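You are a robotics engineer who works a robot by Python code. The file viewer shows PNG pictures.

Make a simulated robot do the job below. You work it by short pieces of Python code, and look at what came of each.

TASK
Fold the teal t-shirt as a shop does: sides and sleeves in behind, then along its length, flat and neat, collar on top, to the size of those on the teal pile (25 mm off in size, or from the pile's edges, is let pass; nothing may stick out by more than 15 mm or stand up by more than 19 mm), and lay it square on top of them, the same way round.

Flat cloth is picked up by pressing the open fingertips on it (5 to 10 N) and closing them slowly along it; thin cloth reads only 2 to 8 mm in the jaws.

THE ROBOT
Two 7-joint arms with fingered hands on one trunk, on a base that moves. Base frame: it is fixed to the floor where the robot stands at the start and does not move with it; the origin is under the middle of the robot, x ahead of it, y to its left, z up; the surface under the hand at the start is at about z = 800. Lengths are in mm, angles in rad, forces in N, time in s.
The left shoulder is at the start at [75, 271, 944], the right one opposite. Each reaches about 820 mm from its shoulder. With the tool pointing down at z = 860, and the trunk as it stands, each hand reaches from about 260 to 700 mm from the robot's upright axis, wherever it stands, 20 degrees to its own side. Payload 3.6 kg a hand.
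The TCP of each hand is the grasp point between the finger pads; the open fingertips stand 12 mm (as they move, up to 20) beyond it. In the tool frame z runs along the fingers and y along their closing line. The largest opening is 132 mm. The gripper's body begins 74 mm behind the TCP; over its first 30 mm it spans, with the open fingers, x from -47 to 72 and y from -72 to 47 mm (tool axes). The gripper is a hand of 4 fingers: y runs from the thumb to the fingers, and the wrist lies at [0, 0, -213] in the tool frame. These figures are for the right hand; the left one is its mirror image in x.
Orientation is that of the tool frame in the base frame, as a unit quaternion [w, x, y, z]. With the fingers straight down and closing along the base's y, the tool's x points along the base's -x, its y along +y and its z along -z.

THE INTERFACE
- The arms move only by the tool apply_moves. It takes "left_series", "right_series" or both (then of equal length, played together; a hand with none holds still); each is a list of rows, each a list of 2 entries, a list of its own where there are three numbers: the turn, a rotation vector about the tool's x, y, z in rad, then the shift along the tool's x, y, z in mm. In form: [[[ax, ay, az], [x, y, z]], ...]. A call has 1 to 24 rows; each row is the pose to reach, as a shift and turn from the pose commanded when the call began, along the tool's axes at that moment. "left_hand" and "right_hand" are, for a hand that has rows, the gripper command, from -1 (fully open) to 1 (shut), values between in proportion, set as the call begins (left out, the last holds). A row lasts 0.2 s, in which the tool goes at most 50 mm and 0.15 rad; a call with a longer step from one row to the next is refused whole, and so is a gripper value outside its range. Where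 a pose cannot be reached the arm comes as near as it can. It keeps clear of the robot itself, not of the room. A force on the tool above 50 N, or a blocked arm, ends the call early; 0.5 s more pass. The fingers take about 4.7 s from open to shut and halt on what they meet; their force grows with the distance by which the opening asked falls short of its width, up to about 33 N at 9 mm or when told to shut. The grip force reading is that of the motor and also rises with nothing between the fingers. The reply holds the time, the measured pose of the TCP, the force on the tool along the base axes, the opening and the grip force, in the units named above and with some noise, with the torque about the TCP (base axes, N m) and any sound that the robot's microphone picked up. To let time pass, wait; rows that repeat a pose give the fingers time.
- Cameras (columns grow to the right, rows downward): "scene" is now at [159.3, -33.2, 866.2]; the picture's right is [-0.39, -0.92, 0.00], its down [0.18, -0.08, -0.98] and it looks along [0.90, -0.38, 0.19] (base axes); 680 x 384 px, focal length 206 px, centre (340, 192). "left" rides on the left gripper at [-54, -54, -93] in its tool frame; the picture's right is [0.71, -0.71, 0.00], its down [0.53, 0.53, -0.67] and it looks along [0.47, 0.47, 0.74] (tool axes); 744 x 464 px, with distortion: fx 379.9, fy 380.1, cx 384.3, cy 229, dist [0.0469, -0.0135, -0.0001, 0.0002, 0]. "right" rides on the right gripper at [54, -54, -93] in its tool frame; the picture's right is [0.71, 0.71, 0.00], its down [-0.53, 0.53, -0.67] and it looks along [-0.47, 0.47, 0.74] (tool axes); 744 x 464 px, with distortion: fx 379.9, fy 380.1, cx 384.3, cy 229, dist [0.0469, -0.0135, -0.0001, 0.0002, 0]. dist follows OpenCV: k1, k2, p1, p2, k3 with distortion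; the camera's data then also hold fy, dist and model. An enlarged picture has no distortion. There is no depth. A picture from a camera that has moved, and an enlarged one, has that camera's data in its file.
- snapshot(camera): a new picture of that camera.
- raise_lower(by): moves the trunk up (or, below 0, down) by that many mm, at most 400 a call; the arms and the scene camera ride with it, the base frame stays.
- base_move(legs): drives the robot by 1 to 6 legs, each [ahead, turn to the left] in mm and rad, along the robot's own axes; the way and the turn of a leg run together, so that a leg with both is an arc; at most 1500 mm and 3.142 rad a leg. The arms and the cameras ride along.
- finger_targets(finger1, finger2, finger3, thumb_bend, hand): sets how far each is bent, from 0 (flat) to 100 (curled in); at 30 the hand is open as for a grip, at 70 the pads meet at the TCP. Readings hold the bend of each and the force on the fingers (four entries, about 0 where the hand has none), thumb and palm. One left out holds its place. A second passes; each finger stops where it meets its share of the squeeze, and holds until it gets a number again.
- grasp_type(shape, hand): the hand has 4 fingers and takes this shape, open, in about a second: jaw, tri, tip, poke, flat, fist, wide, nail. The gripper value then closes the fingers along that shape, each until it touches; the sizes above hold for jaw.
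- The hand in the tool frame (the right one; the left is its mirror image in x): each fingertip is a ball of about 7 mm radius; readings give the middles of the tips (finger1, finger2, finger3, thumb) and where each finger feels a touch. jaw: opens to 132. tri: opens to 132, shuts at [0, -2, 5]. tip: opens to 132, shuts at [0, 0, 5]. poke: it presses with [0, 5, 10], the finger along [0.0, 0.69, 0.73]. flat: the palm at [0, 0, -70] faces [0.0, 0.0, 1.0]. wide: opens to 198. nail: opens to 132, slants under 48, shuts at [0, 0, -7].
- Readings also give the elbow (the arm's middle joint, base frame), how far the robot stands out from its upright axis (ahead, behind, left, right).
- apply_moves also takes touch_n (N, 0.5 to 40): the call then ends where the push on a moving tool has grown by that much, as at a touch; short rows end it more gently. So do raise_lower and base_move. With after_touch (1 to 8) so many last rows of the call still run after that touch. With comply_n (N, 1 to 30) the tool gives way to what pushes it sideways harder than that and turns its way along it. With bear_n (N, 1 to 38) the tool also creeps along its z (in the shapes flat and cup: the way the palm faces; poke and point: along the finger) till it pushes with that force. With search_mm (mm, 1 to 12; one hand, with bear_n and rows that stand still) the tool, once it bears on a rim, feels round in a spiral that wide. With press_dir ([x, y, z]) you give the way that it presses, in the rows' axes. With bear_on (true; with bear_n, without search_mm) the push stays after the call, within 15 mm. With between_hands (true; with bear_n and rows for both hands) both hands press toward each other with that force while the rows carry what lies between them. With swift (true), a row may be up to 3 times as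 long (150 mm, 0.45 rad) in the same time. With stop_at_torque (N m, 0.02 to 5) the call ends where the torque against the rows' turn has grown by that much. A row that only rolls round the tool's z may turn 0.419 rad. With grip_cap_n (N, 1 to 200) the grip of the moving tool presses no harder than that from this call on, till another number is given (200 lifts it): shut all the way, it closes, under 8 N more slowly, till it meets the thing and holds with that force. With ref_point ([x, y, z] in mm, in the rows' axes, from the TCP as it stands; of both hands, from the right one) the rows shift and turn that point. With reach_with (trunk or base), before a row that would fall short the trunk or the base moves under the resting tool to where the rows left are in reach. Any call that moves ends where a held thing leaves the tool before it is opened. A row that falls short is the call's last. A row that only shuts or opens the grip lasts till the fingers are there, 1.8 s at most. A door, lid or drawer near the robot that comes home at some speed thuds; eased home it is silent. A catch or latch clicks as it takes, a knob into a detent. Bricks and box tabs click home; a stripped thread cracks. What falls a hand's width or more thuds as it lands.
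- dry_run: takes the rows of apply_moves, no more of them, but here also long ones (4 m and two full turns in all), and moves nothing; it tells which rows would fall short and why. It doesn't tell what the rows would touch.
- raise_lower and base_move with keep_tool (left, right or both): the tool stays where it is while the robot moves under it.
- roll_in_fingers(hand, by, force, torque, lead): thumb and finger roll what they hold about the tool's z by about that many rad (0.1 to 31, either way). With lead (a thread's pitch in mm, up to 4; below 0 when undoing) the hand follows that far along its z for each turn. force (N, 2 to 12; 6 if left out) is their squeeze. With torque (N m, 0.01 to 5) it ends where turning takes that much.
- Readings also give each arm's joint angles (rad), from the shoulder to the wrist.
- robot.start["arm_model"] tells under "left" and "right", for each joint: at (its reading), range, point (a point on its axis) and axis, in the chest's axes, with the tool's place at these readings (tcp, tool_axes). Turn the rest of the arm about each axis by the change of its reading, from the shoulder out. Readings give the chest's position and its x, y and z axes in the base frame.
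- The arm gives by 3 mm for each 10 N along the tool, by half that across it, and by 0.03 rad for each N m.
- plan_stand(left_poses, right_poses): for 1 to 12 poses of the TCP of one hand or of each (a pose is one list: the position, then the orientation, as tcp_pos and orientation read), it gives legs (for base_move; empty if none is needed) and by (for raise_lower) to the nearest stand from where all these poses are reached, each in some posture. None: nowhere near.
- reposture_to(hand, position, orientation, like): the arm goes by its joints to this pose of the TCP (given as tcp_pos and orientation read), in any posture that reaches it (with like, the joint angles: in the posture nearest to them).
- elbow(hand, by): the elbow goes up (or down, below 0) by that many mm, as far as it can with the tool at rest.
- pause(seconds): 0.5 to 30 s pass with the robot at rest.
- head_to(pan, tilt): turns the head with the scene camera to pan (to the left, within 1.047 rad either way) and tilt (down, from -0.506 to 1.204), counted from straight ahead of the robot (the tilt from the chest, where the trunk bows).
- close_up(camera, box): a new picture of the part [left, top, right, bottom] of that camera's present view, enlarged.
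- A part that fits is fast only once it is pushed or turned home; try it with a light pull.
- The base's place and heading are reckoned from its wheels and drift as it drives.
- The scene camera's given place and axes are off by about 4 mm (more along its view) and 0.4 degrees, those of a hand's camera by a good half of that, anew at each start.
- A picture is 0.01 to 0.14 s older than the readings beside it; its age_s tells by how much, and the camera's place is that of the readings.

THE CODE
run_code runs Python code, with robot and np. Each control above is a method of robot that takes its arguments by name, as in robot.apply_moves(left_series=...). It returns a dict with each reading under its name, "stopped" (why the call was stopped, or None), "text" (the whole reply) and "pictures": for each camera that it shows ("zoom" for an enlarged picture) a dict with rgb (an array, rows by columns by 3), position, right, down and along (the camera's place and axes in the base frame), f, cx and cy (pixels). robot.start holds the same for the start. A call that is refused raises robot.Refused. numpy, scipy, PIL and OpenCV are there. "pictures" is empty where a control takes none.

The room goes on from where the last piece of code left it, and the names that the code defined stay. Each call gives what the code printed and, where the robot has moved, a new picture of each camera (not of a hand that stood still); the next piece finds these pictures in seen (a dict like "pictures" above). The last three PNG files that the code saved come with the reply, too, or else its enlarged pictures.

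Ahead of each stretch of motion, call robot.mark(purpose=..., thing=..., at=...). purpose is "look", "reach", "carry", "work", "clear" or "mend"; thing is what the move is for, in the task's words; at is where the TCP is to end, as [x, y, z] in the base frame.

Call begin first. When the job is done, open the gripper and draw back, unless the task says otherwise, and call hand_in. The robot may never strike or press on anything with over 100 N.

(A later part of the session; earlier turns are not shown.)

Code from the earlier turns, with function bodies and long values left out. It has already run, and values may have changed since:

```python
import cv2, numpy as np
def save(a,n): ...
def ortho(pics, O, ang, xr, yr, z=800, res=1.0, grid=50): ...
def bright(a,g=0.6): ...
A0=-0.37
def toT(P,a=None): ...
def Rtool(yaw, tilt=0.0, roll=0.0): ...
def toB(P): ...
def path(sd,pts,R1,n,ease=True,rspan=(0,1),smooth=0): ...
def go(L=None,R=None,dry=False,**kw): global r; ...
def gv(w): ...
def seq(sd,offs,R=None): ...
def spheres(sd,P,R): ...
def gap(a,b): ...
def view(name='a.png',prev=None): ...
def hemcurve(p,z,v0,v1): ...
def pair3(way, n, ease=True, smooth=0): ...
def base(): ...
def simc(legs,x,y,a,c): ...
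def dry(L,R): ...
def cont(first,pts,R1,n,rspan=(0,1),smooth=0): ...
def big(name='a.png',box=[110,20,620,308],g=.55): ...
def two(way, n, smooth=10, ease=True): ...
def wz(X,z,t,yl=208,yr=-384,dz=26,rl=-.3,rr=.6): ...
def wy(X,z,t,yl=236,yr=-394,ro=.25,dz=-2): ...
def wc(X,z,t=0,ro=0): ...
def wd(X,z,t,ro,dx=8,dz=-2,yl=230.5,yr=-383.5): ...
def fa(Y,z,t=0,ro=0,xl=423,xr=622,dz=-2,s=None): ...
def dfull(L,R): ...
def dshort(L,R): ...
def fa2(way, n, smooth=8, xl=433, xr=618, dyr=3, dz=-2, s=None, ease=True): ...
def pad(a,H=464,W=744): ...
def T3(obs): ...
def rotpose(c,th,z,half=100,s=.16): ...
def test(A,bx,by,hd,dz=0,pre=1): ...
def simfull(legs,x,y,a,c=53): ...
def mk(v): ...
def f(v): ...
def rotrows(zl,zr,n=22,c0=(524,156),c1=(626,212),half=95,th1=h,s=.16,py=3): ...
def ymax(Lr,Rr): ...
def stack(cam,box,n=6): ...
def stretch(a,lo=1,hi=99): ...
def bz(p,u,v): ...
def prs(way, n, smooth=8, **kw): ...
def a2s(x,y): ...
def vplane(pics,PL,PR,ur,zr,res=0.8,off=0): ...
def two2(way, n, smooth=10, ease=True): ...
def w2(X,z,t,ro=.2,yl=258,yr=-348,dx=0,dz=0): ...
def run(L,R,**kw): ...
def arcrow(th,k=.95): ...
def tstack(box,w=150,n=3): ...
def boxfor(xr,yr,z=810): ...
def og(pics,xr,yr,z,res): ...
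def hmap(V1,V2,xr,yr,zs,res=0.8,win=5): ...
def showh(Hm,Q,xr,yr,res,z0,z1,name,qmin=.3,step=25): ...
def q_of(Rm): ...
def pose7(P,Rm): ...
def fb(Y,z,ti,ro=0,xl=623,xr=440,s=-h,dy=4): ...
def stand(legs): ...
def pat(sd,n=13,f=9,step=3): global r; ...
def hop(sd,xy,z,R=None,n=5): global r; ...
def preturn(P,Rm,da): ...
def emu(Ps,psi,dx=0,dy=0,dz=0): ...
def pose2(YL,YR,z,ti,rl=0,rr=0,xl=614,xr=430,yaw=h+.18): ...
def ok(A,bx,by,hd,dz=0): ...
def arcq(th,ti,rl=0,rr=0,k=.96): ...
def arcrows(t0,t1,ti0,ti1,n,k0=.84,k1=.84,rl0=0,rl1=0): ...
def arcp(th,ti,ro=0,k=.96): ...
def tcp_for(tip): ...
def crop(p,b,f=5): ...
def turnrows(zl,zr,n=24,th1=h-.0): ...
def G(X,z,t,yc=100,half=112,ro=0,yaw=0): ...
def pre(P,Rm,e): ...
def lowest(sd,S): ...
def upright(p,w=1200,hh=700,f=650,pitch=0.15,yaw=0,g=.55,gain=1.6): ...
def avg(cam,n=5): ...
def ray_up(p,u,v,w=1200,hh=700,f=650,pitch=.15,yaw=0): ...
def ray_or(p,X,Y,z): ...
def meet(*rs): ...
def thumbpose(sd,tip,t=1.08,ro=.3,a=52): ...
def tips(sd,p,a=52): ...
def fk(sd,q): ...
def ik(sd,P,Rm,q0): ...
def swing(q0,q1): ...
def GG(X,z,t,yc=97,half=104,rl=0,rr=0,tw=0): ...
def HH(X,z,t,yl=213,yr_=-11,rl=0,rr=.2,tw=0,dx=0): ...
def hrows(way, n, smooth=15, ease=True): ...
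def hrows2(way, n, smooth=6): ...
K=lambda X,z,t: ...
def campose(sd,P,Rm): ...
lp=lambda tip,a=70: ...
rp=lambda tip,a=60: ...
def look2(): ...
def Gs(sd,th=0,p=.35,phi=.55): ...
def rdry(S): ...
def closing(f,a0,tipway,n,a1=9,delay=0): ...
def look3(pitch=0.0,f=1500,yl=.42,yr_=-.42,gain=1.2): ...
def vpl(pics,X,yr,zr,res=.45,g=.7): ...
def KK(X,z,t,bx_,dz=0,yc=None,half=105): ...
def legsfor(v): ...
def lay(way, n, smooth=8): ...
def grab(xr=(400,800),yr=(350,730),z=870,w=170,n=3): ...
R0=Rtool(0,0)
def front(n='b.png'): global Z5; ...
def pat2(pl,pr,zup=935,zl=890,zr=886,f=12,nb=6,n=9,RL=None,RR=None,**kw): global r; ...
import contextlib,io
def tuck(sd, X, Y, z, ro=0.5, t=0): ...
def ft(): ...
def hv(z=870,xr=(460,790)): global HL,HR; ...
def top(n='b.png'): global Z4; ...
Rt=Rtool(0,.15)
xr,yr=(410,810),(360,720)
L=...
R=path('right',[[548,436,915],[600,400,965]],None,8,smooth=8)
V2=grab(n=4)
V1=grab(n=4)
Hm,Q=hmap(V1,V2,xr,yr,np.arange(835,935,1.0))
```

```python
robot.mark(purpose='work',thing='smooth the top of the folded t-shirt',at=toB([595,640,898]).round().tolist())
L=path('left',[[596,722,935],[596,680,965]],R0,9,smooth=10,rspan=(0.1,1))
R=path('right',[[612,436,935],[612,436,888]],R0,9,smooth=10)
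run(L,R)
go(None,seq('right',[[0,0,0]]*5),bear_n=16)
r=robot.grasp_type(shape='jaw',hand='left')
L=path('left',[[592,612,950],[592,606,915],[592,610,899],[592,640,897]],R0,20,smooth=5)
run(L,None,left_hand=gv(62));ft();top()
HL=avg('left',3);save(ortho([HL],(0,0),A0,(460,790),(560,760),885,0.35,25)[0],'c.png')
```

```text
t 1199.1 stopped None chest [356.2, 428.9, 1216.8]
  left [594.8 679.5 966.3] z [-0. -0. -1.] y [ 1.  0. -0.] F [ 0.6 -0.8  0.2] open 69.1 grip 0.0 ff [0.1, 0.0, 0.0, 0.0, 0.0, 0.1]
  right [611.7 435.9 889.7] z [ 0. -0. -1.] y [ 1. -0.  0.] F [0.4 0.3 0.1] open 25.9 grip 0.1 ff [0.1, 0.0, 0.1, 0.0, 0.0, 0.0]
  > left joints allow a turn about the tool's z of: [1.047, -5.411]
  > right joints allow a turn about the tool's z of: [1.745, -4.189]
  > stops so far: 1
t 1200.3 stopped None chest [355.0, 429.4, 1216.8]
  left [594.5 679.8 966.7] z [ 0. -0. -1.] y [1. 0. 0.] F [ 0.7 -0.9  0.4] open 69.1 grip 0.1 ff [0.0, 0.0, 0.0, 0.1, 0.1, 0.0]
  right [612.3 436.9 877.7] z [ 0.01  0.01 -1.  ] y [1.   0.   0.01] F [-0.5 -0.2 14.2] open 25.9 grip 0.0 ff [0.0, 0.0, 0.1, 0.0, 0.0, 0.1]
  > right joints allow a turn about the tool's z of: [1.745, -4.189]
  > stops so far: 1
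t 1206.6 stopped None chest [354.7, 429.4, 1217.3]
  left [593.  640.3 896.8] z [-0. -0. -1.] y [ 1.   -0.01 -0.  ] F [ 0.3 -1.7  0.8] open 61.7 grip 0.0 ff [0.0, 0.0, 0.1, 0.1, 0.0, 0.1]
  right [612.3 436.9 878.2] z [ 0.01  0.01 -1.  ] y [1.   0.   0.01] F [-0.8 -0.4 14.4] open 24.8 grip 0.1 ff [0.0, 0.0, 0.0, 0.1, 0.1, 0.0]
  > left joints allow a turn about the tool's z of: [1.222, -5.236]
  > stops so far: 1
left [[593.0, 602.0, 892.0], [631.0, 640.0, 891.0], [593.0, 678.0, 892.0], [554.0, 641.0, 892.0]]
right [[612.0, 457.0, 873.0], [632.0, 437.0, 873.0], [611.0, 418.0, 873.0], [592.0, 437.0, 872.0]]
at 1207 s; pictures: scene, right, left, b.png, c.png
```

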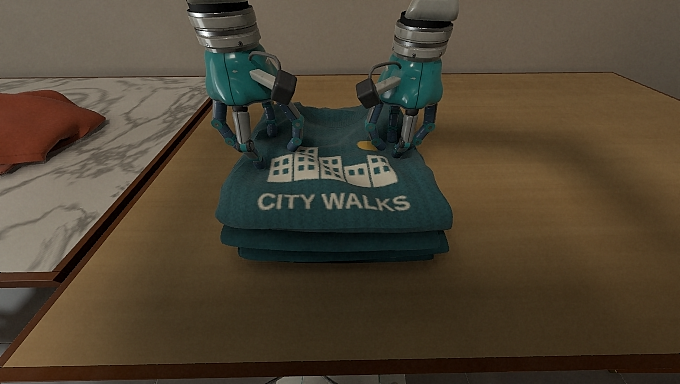

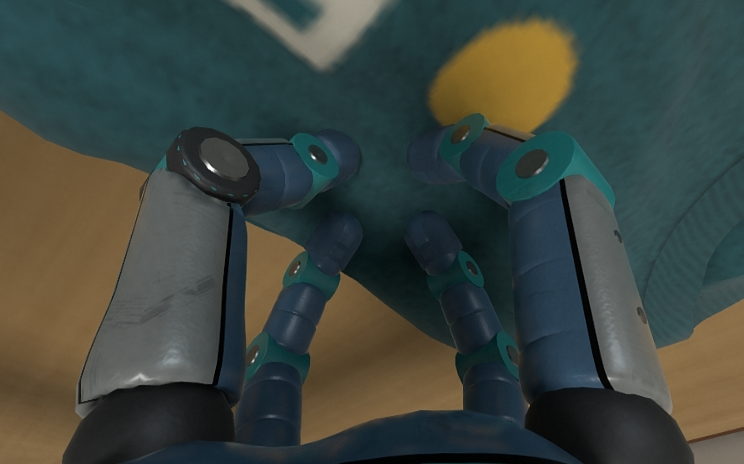

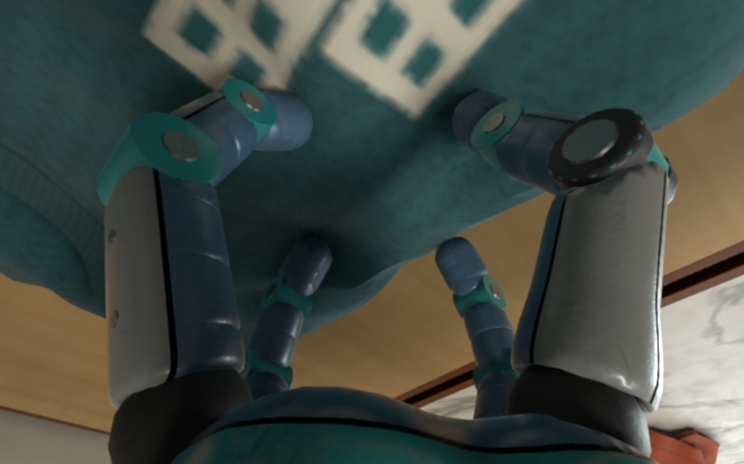

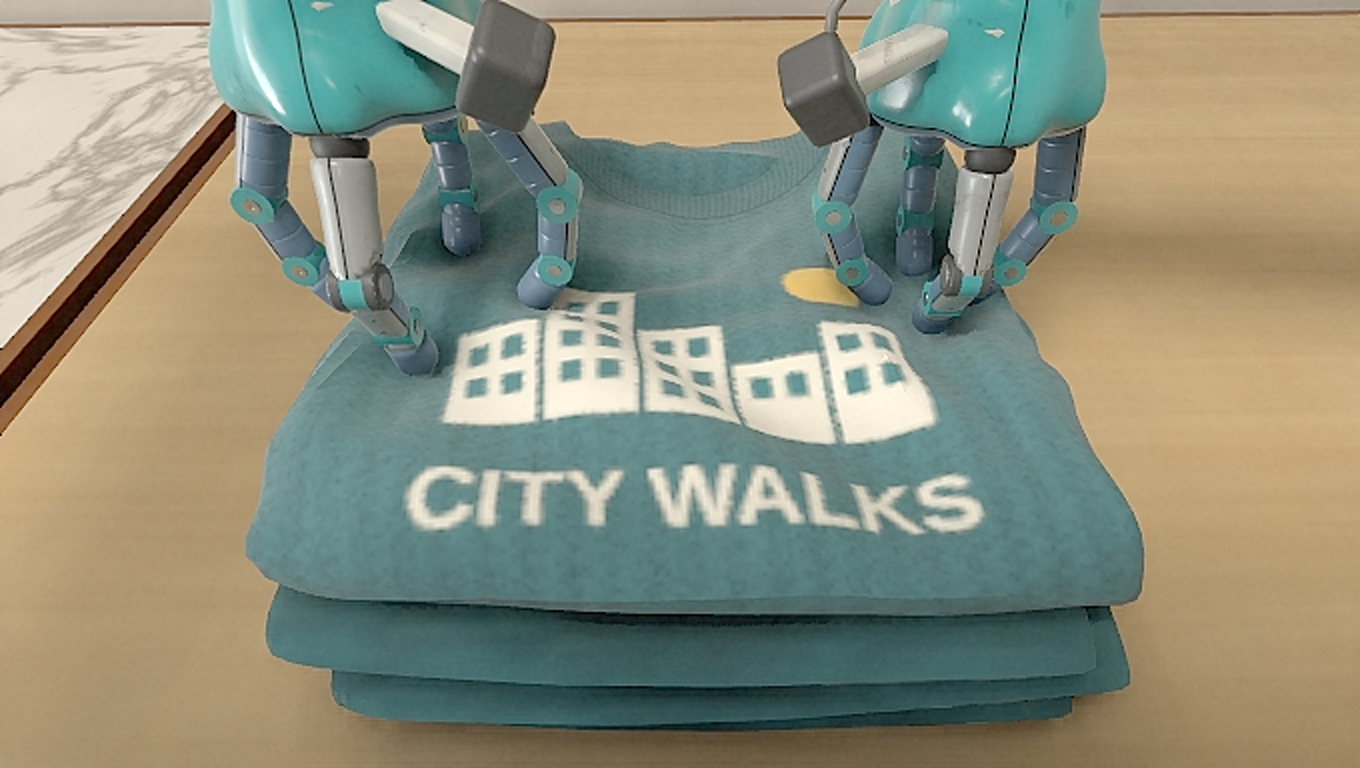

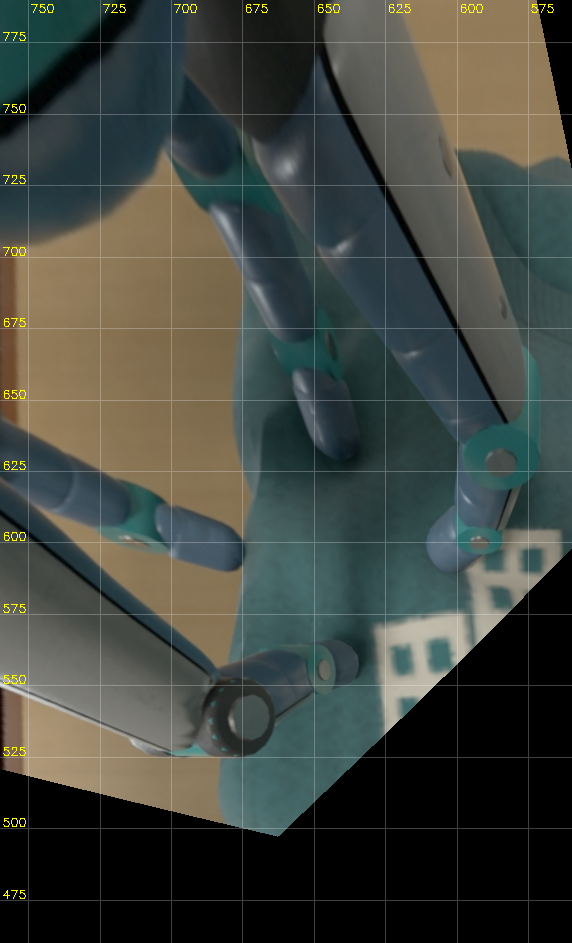

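```python
robot.mark(purpose='work',thing='pat the folded t-shirt flat',at=toB([520,537,880]).round().tolist())
go(seq('left',[[0,0,-4],[0,0,-8]]+[[0,0,-10]]*7),None,bear_n=14)
L=path('left',[[593,640,935]],None,4);R=path('right',[[612,437,935]],None,4)
with contextlib.redirect_stdout(io.StringIO()): run(L,R)
pat2((522,636),(503,428),zup=935,zl=890,zr=885,n=10,f=16,nb=10,left_hand=gv(28),right_hand=gv(26))
pat2((505,590),(560,420),zup=932,zl=890,zr=885,n=9,f=16,nb=10)
pat2((655,636),(668,430),zup=932,zl=890,zr=885,n=10,f=16,nb=10)
pat2((728,640),(728,436),zup=930,zl=888,zr=884,n=9,f=16,nb=10)
robot.mark(purpose='clear',thing='folded t-shirt on the pile',at=toB([520,539,990]).round().tolist())
L=path('left',[[728,640,935],[640,690,975],[500,765,990]],Rt,16,smooth=20,rspan=(.2,1));R=path('right',[[728,436,935],[640,385,975],[500,310,990]],Rt,16,smooth=20,rspan=(.2,1))
run(L,R)
V1=grab(n=5);hv(868,(480,800))
r=robot.raise_lower(by=-110,keep_tool='both')
V2=grab(n=5);front()
Hm,Q=hmap(V1,V2,xr,yr,np.arange(835,935,1.0));showh(Hm,Q,xr,yr,.8,858,918,'h.png')
```

```text
t 1209.0 stopped None chest [354.2, 429.8, 1217.5]
  left [593.6 640.4 882.7] z [ 0.   -0.01 -1.  ] y [ 1.   -0.01  0.  ] F [ 1.2  1.2 13.8] open 62.0 grip 0.2 ff [0.1, 0.1, 0.0, 0.0, 0.0, 0.0]
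  right [612.1 436.9 878. ] z [ 0.01  0.01 -1.  ] y [ 1.   -0.    0.01] F [ 0.2 -0.7 14.1] open 26.5 grip 0.2 ff [0.0, 0.0, 0.0, 0.0, 0.1, 0.0]
  > left joints allow a turn about the tool's z of: [1.222, -5.236]
  > stops so far: 1
[([521.1, 635.7, 883.1], [-0.2, 0.2, 14.3]), ([502.9, 428.2, 877.2], [0.8, -2.8, 16.0])] None
[([505.2, 589.9, 882.3], [1.5, 0.9, 15.5]), ([560.0, 420.8, 876.8], [-0.7, -1.9, 15.9])] None
[([655.3, 636.1, 881.9], [-0.2, 1.3, 16.5]), ([668.7, 429.6, 877.6], [0.1, -1.4, 16.4])] None
[([727.4, 640.2, 881.5], [0.1, 0.7, 16.5]), ([726.9, 435.6, 877.9], [0.5, -1.4, 16.2])] None
t 1234.1 stopped None chest [356.1, 429.1, 1217.2]
  left [501.  766.5 982.4] z [ 0.14 -0.01 -0.99] y [ 0.99 -0.01  0.14] F [ 1.  -0.9  0.2] open 28.2 grip 0.1 ff [0.1, 0.0, 0.0, 0.1, 0.0, 0.0]
  right [499.6 310.2 981.6] z [ 0.15  0.   -0.99] y [ 0.99 -0.    0.15] F [ 0.2  0.7 -1. ] open 26.2 grip 0.0 ff [0.0, 0.1, 0.0, 0.0, 0.0, 0.1]
  > left joints allow a turn about the tool's z of: [1.571, -4.538]
  > right joints allow a turn about the tool's z of: [1.571, -4.538]
  > stops so far: 1
at 1236 s; pictures: scene, right, left, c.png, b.png, h.png
```

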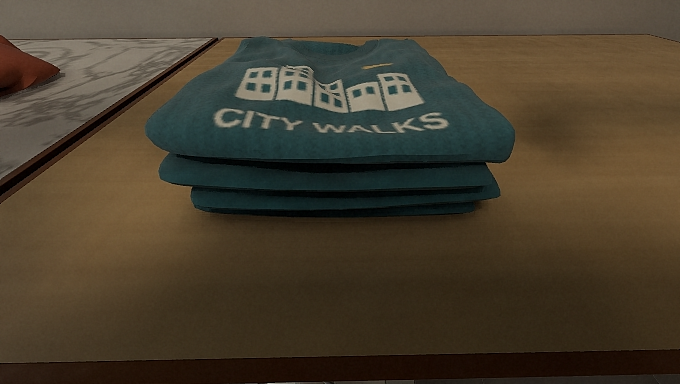

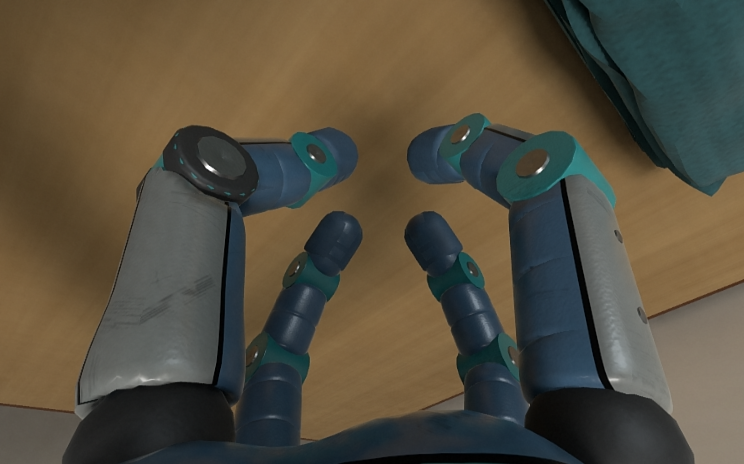

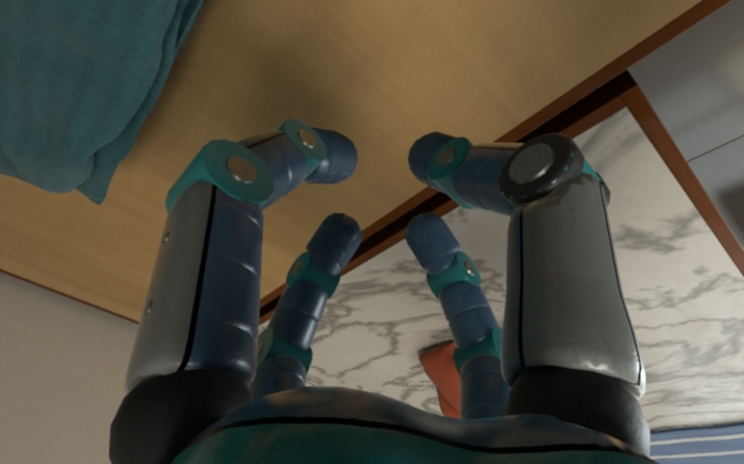

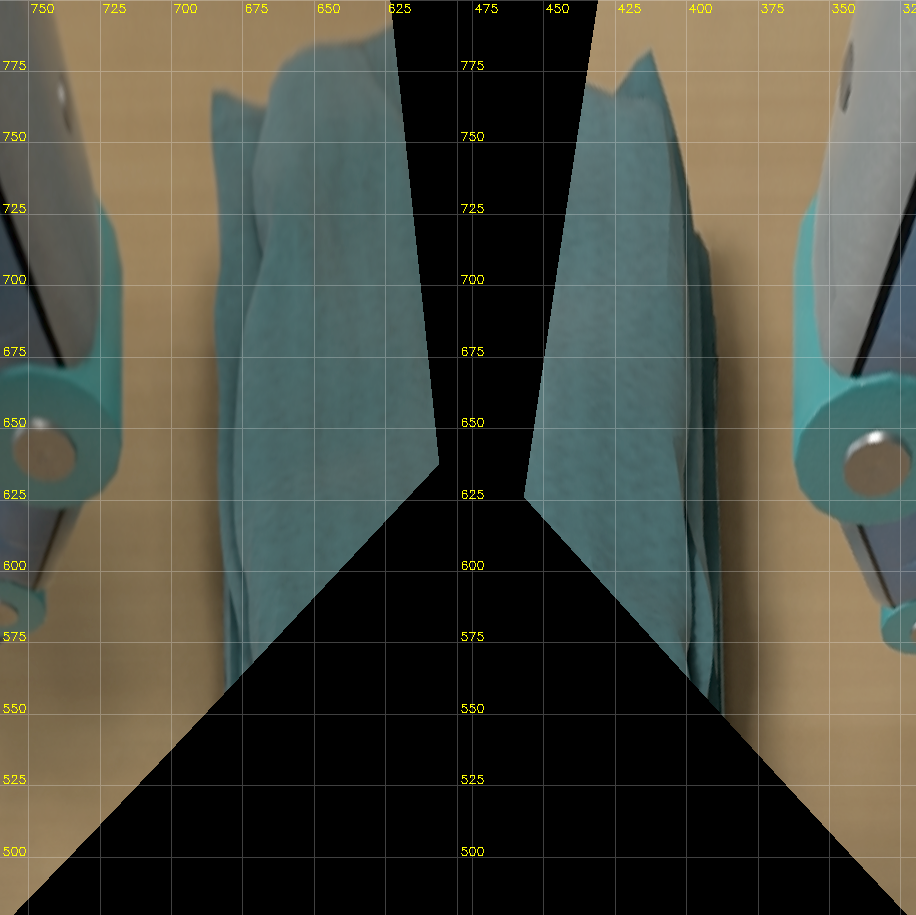

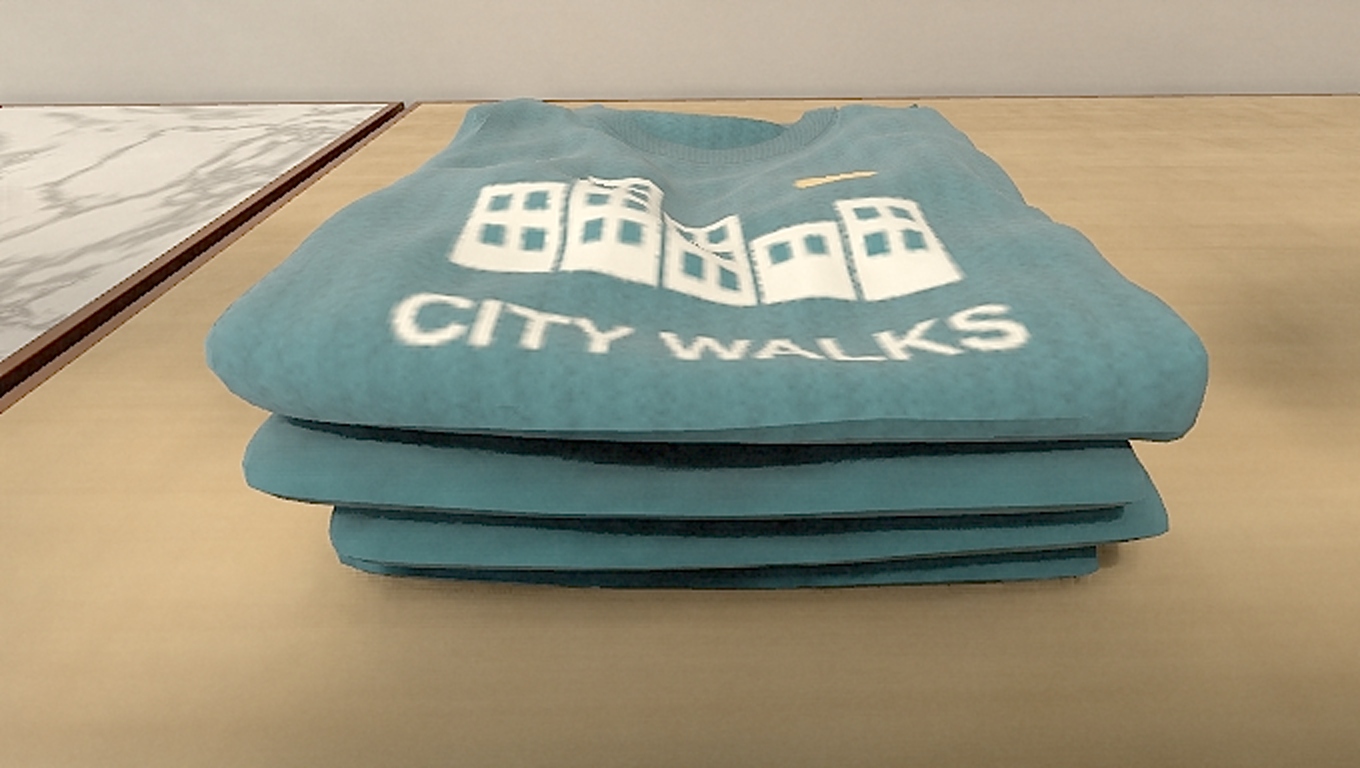

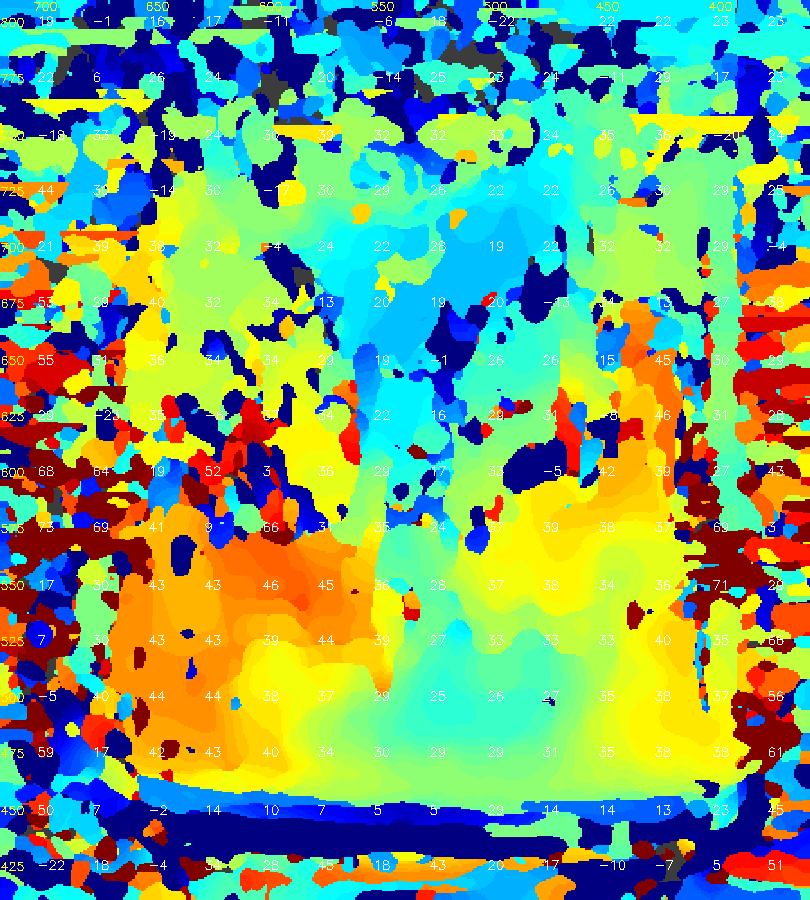

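```python
def hfit(V1,V2,xr,yr,zs,res=.8):
    out=[]
    for z in zs:
        a=og(V1,xr,yr,z,res);b_=og(V2,xr,yr,z,res);ok_=~(np.isnan(a)|np.isnan(b_))
        if ok_.mean()<.9: out.append(-1);continue
        G=lambda x,s:cv2.GaussianBlur(x,(0,0),s)
        a=np.nan_to_num(a,nan=np.nanmean(a));b_=np.nan_to_num(b_,nan=np.nanmean(b_))
        a=G(a,.8)-G(a,4);b_=G(b_,.8)-G(b_,4);out.append(np.corrcoef(a[ok_],b_[ok_])[0,1])
    i=int(np.argmax(out));return round(zs[i],1),round(out[i],2)
zs=np.arange(785,815,.5)
for x_,y_ in[((440,500),(300,350)),((520,600),(300,350)),((620,700),(280,330)),((440,500),(730,770)),((520,600),(730,780))]:
    print(x_,y_,hfit(V1,V2,x_,y_,zs))
save(np.hstack([ortho(V_,(0,0),A0,(400,520),(360,720),850,0.5,25)[0] for V_ in (V1,V2)]),'a.png')
save(ortho(V1,(0,0),A0,(400,810),(360,720),882,0.42,25)[0],'b.png')
S_=Hm[(Q>.45)];m=np.zeros(Hm.shape,bool);m[int((810-750)/.8):int((810-465)/.8),int((720-665)/.8):int((720-405)/.8)]=True
Hs=cv2.medianBlur((Hm-800).astype(np.uint8),21)+800.-858
print(np.percentile(Hs[m],[5,25,50,75,90,97]))
```

```text
(440, 500) (300, 350) (np.float64(811.5), np.float64(0.62))
(520, 600) (300, 350) (np.float64(799.0), np.float64(0.24))
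(620, 700) (280, 330) (np.float64(809.0), np.float64(0.06))
(440, 500) (730, 770) (np.float64(802.0), np.float64(0.25))
(520, 600) (730, 780) (np.float64(810.5), np.float64(0.05))
[14. 26. 32. 38. 43. 46.]
at 1236 s; pictures: a.png, b.png
```

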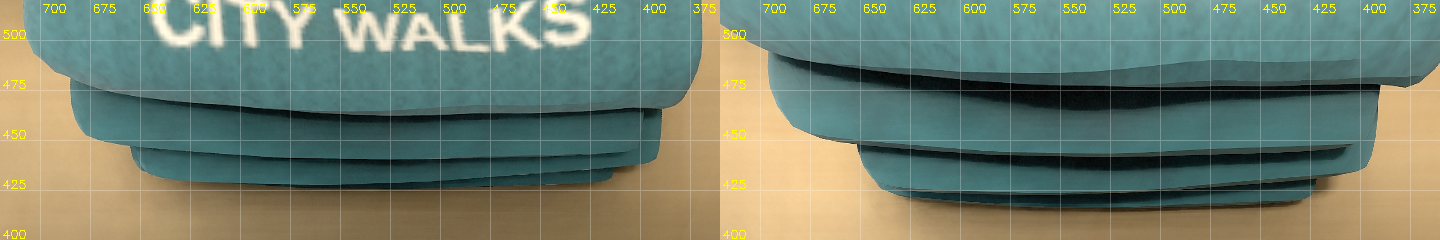

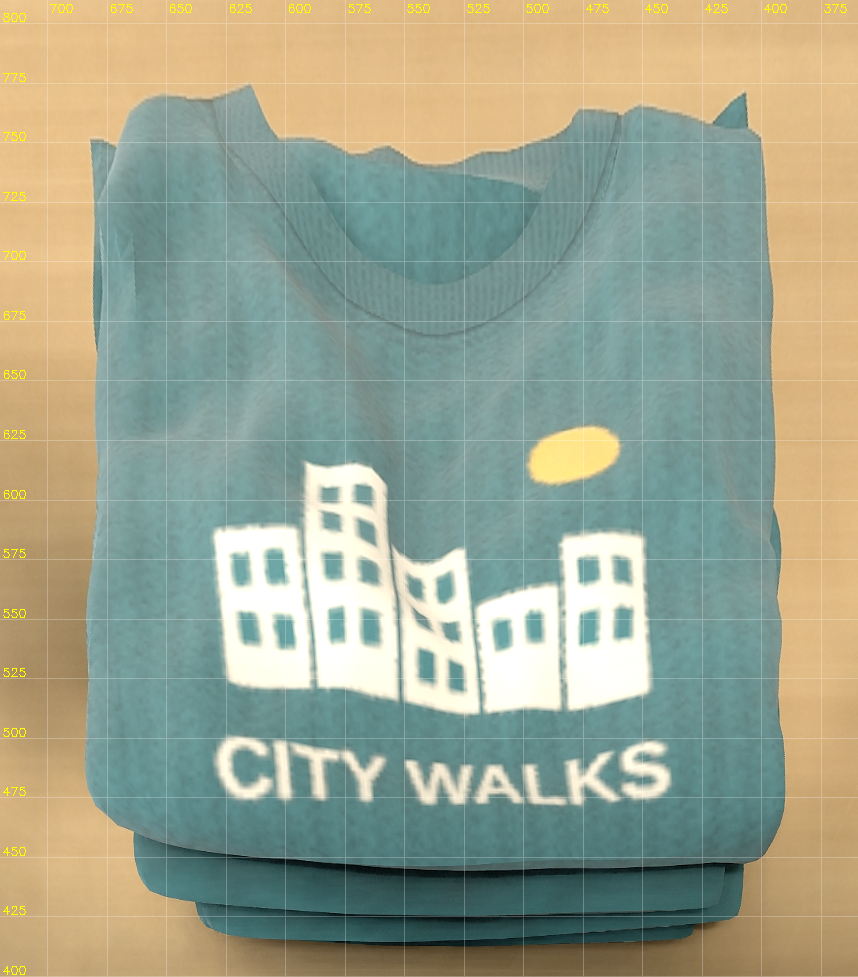

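```python
HL=avg('left',5);HR=avg('right',5)
def corner(pics,xr_,yr_,z): return ortho(pics,(0,0),A0,xr_,yr_,z,0.22,10)[0]
ZL=stack('left',[0,100,186,216],5);ZR=stack('right',[600,110,744,200],5)
for q in(ZL,ZR): q['rgb']=np.clip(q['f32']*1.5,0,255).astype(np.uint8)
row1=np.hstack([corner(P_,(720,800),(610,700),878) for P_ in (V1,V2,[HL])]);row2=np.hstack([corner(P_,(720,800),(385,475),878) for P_ in (V1,V2,[HR])])
save(np.vstack([row1,row2]),'a.png')
print([toT(p['position']).round() for p in(V1[0],V2[0],HL,HR)])
save(np.hstack([bright(ZL['rgb'],.6),bright(ZR['rgb'],.6)]),'b.png')
```

```text
[array([ 329.,  528., 1089.]), array([330., 528., 978.]), array([ 437.,  714., 1068.]), array([ 433.,  364., 1067.])]
at 1236 s; pictures: a.png, b.png
```

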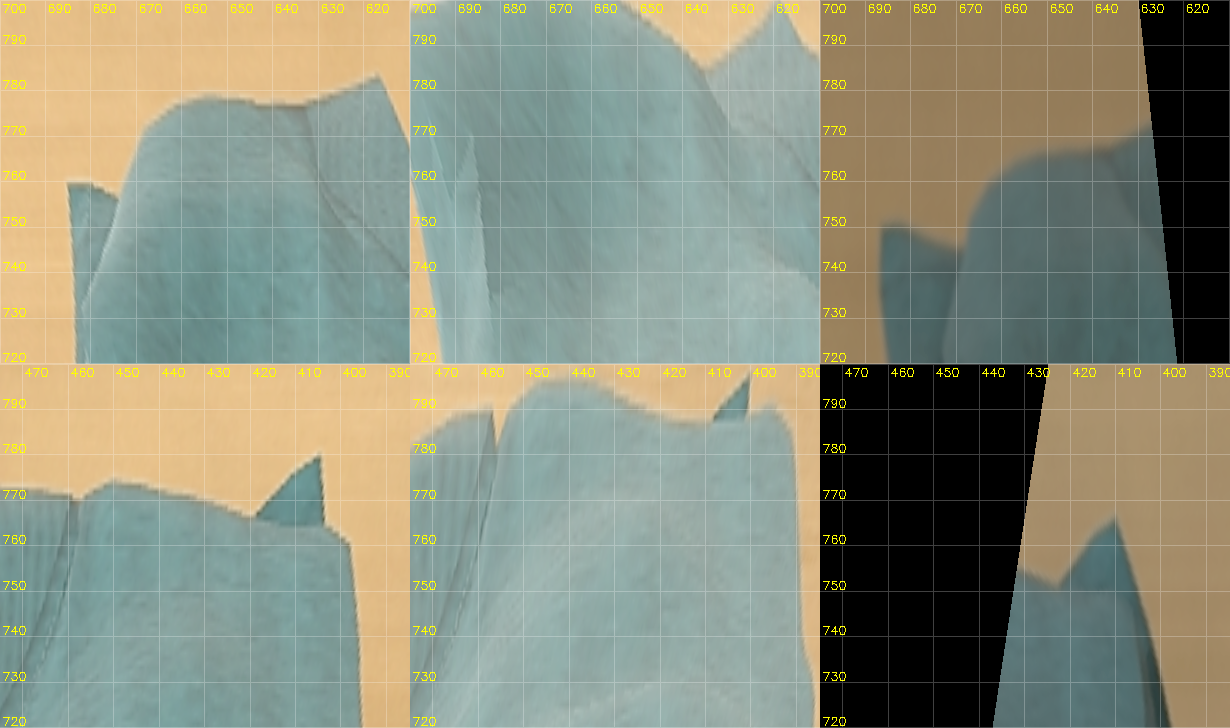

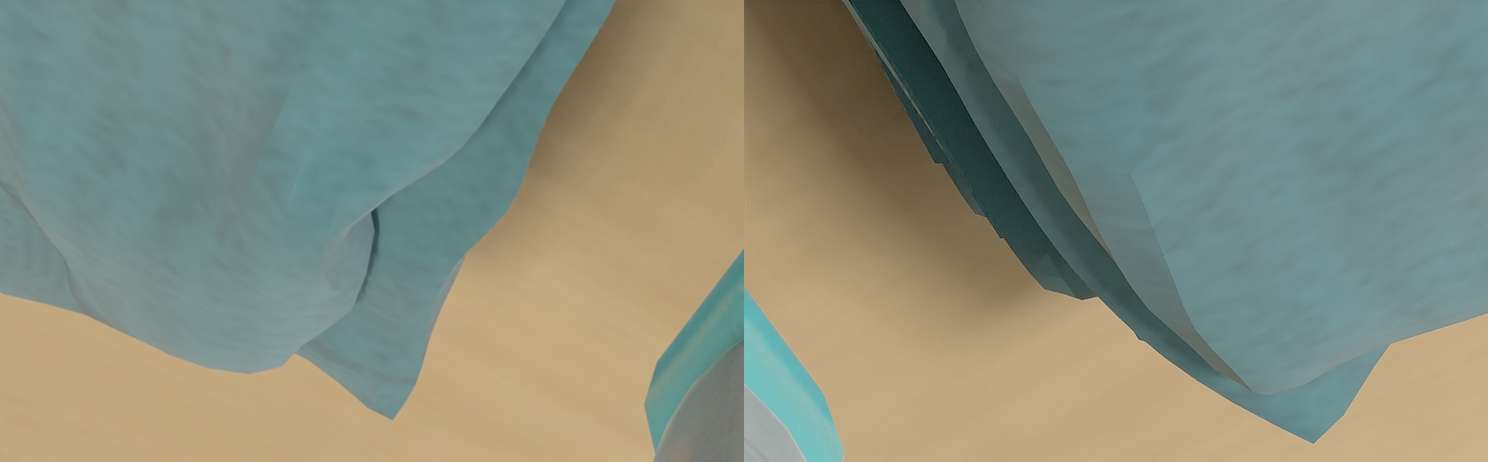

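```python
robot.mark(purpose='reach',thing='shoulders of the folded t-shirt',at=toB([775,540,945]).round().tolist())
r=robot.grasp_type(shape='tip',hand='left');r=robot.grasp_type(shape='tip',hand='right')
Rq=Rtool(0,.05)
L=path('left',[[680,690,975],[778,652,945]],Rq,16,smooth=25);R=path('right',[[680,390,975],[778,430,945]],Rq,16,smooth=25)
run(L,R,left_hand=gv(74),right_hand=gv(74));ft()
def far(z=880,n='c.png'):
    global HL,HR
    HL=avg('left',5);HR=avg('right',5)
    save(np.hstack([ortho([HL],(0,0),A0,(680,830),(550,720),z,0.25,10)[0],ortho([HR],(0,0),A0,(680,830),(365,535),z,0.25,10)[0]]),n)
    print(toT(HL['position']).round(),toT(HR['position']).round())
far()
save(bright(np.hstack([HL['rgb'],HR['rgb']]),.55),'a.png')
```

```text
t 1242.8 stopped None chest [362.8, 426.2, 1107.2]
  left [778.8 652.7 946.2] z [ 0.05  0.   -1.  ] y [1.   0.01 0.05] F [ 0.6 -0.7  0.3] open 73.9 grip 0.1 ff [0.1, 0.1, 0.0, 0.0, 0.0, 0.0]
  right [777.8 430.2 944.5] z [ 0.05 -0.   -1.  ] y [1.   0.   0.05] F [ 0.3  0.2 -0.9] open 73.4 grip 0.1 ff [0.0, 0.1, 0.0, 0.0, 0.1, 0.1]
  > left joints allow a turn about the tool's z of: [0.524, -5.76]
  > right joints allow a turn about the tool's z of: [2.269, -3.665]
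  > stops so far: 1
left [[779.0, 558.0, 954.0], [822.0, 653.0, 944.0], [778.0, 744.0, 953.0], [735.0, 652.0, 940.0]]
right [[778.0, 522.0, 951.0], [822.0, 430.0, 941.0], [778.0, 337.0, 951.0], [735.0, 430.0, 937.0]]
[ 723.  598. 1037.] [ 719.  483. 1035.]
at 1243 s; pictures: scene, right, left, c.png, a.png
```

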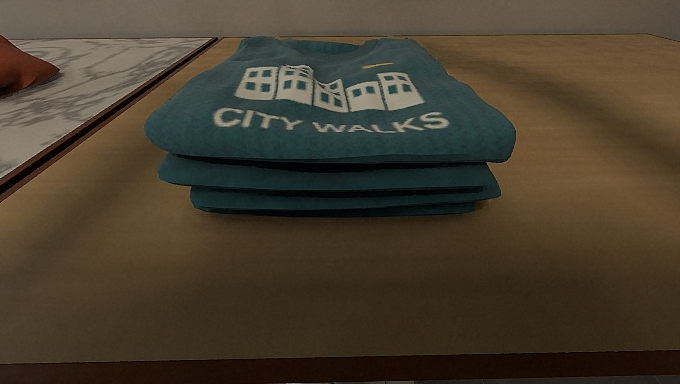

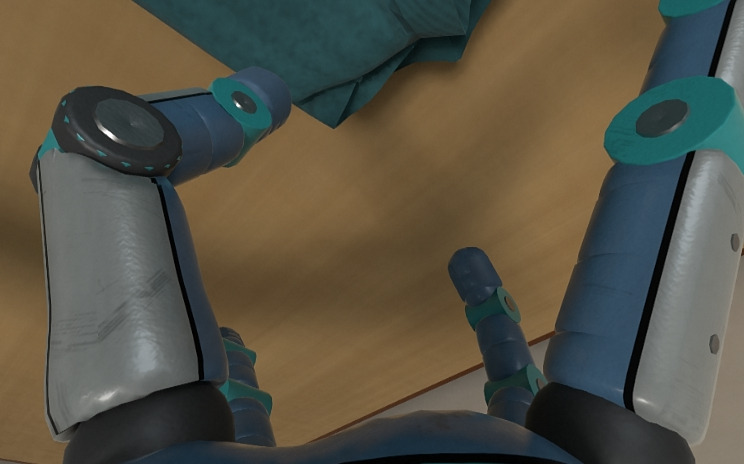

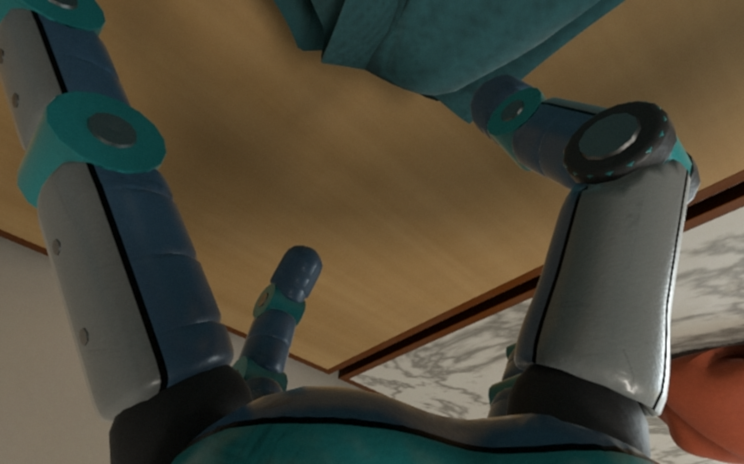

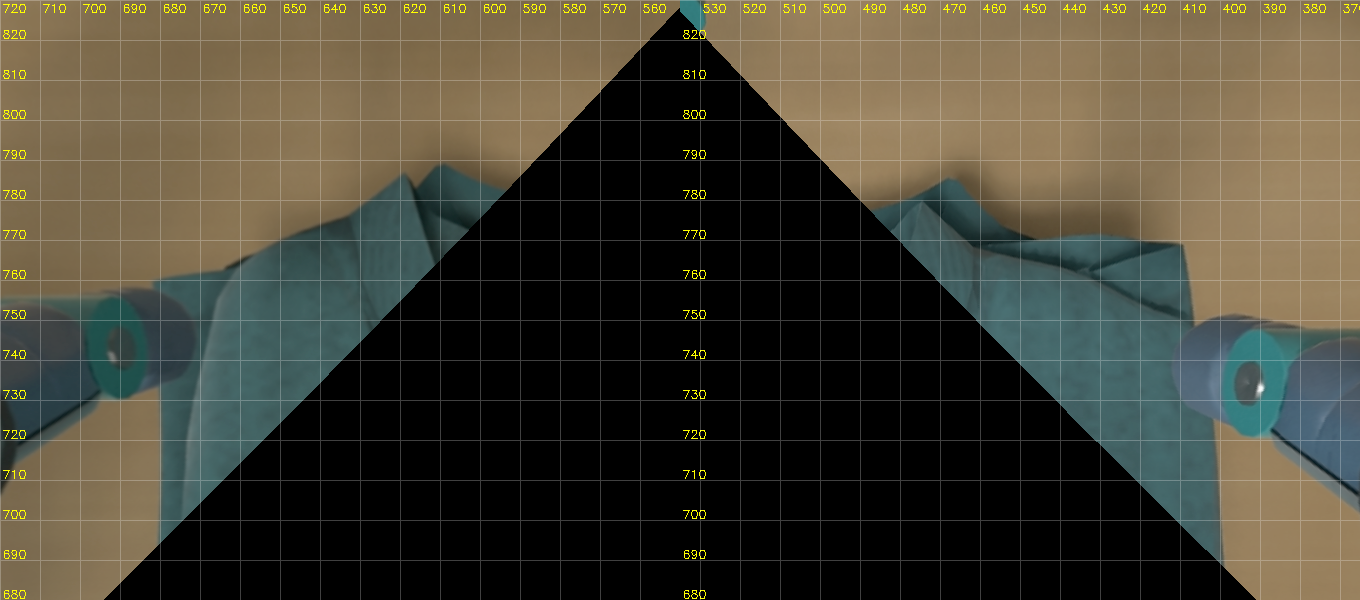

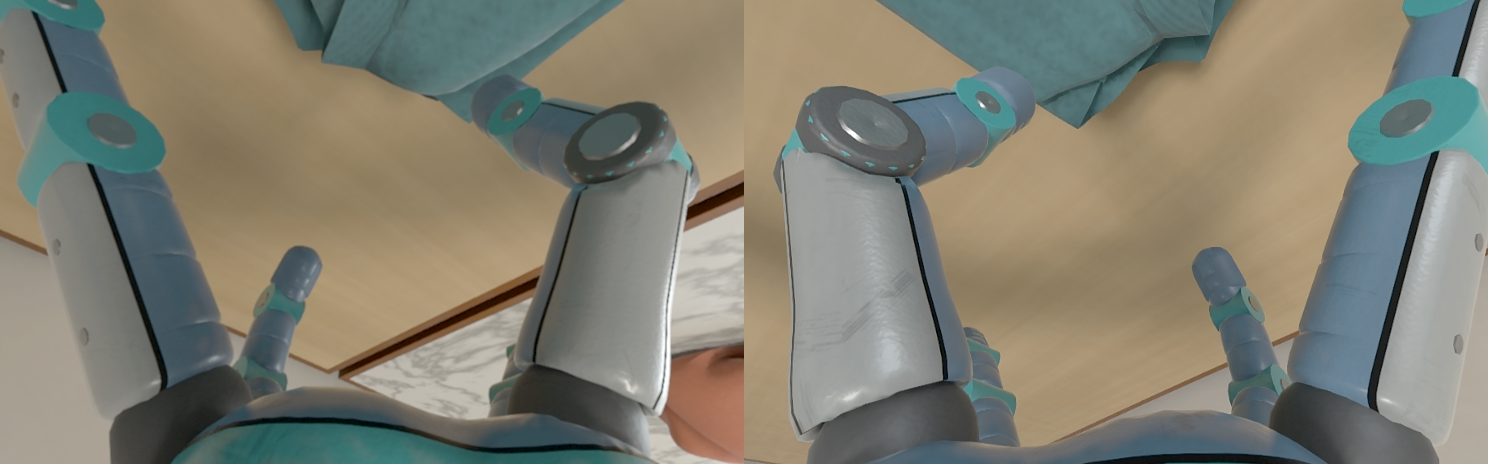

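```python
robot.mark(purpose='work',thing='draw the shoulders over the hem',at=toB([800,540,887]).round().tolist())
L=path('left',[[791,648,905],[791,648,888]],None,6,smooth=3);R=path('right',[[780,432,905],[780,432,885]],None,6,smooth=3)
L=cont(L,[[802,656,888]],L[-1][1],8);R=cont(R,[[799,432,885]],R[-1][1],8)
run(L,R);ft();far();front()
save(bright(np.hstack([HL['rgb'],HR['rgb']]),.55),'a.png')
```

```text
t 1245.9 stopped None chest [362.9, 426.1, 1107.0]
  left [802.2 656.  888.7] z [ 0.05  0.   -1.  ] y [1.   0.01 0.05] F [ 0.3 -0.6  0.3] open 74.1 grip 0.2 ff [0.1, 0.1, 0.0, 0.0, 0.0, 0.0]
  right [799.4 431.9 885.3] z [ 0.06 -0.   -1.  ] y [1.   0.   0.06] F [ 0.1  0.3 -0.6] open 73.5 grip 0.1 ff [0.0, 0.0, 0.0, 0.0, 0.0, 0.1]
  > left joints allow a turn about the tool's z of: [0.349, -5.76]
  > right joints allow a turn about the tool's z of: [2.443, -3.491]
  > stops so far: 1
left [[802.0, 561.0, 897.0], [845.0, 656.0, 886.0], [801.0, 746.0, 893.0], [759.0, 656.0, 882.0]]
right [[800.0, 524.0, 891.0], [844.0, 432.0, 882.0], [799.0, 339.0, 892.0], [757.0, 432.0, 878.0]]
[746. 602. 979.] [740. 485. 976.]
at 1246 s; pictures: scene, right, left, c.png, b.png, a.png
```

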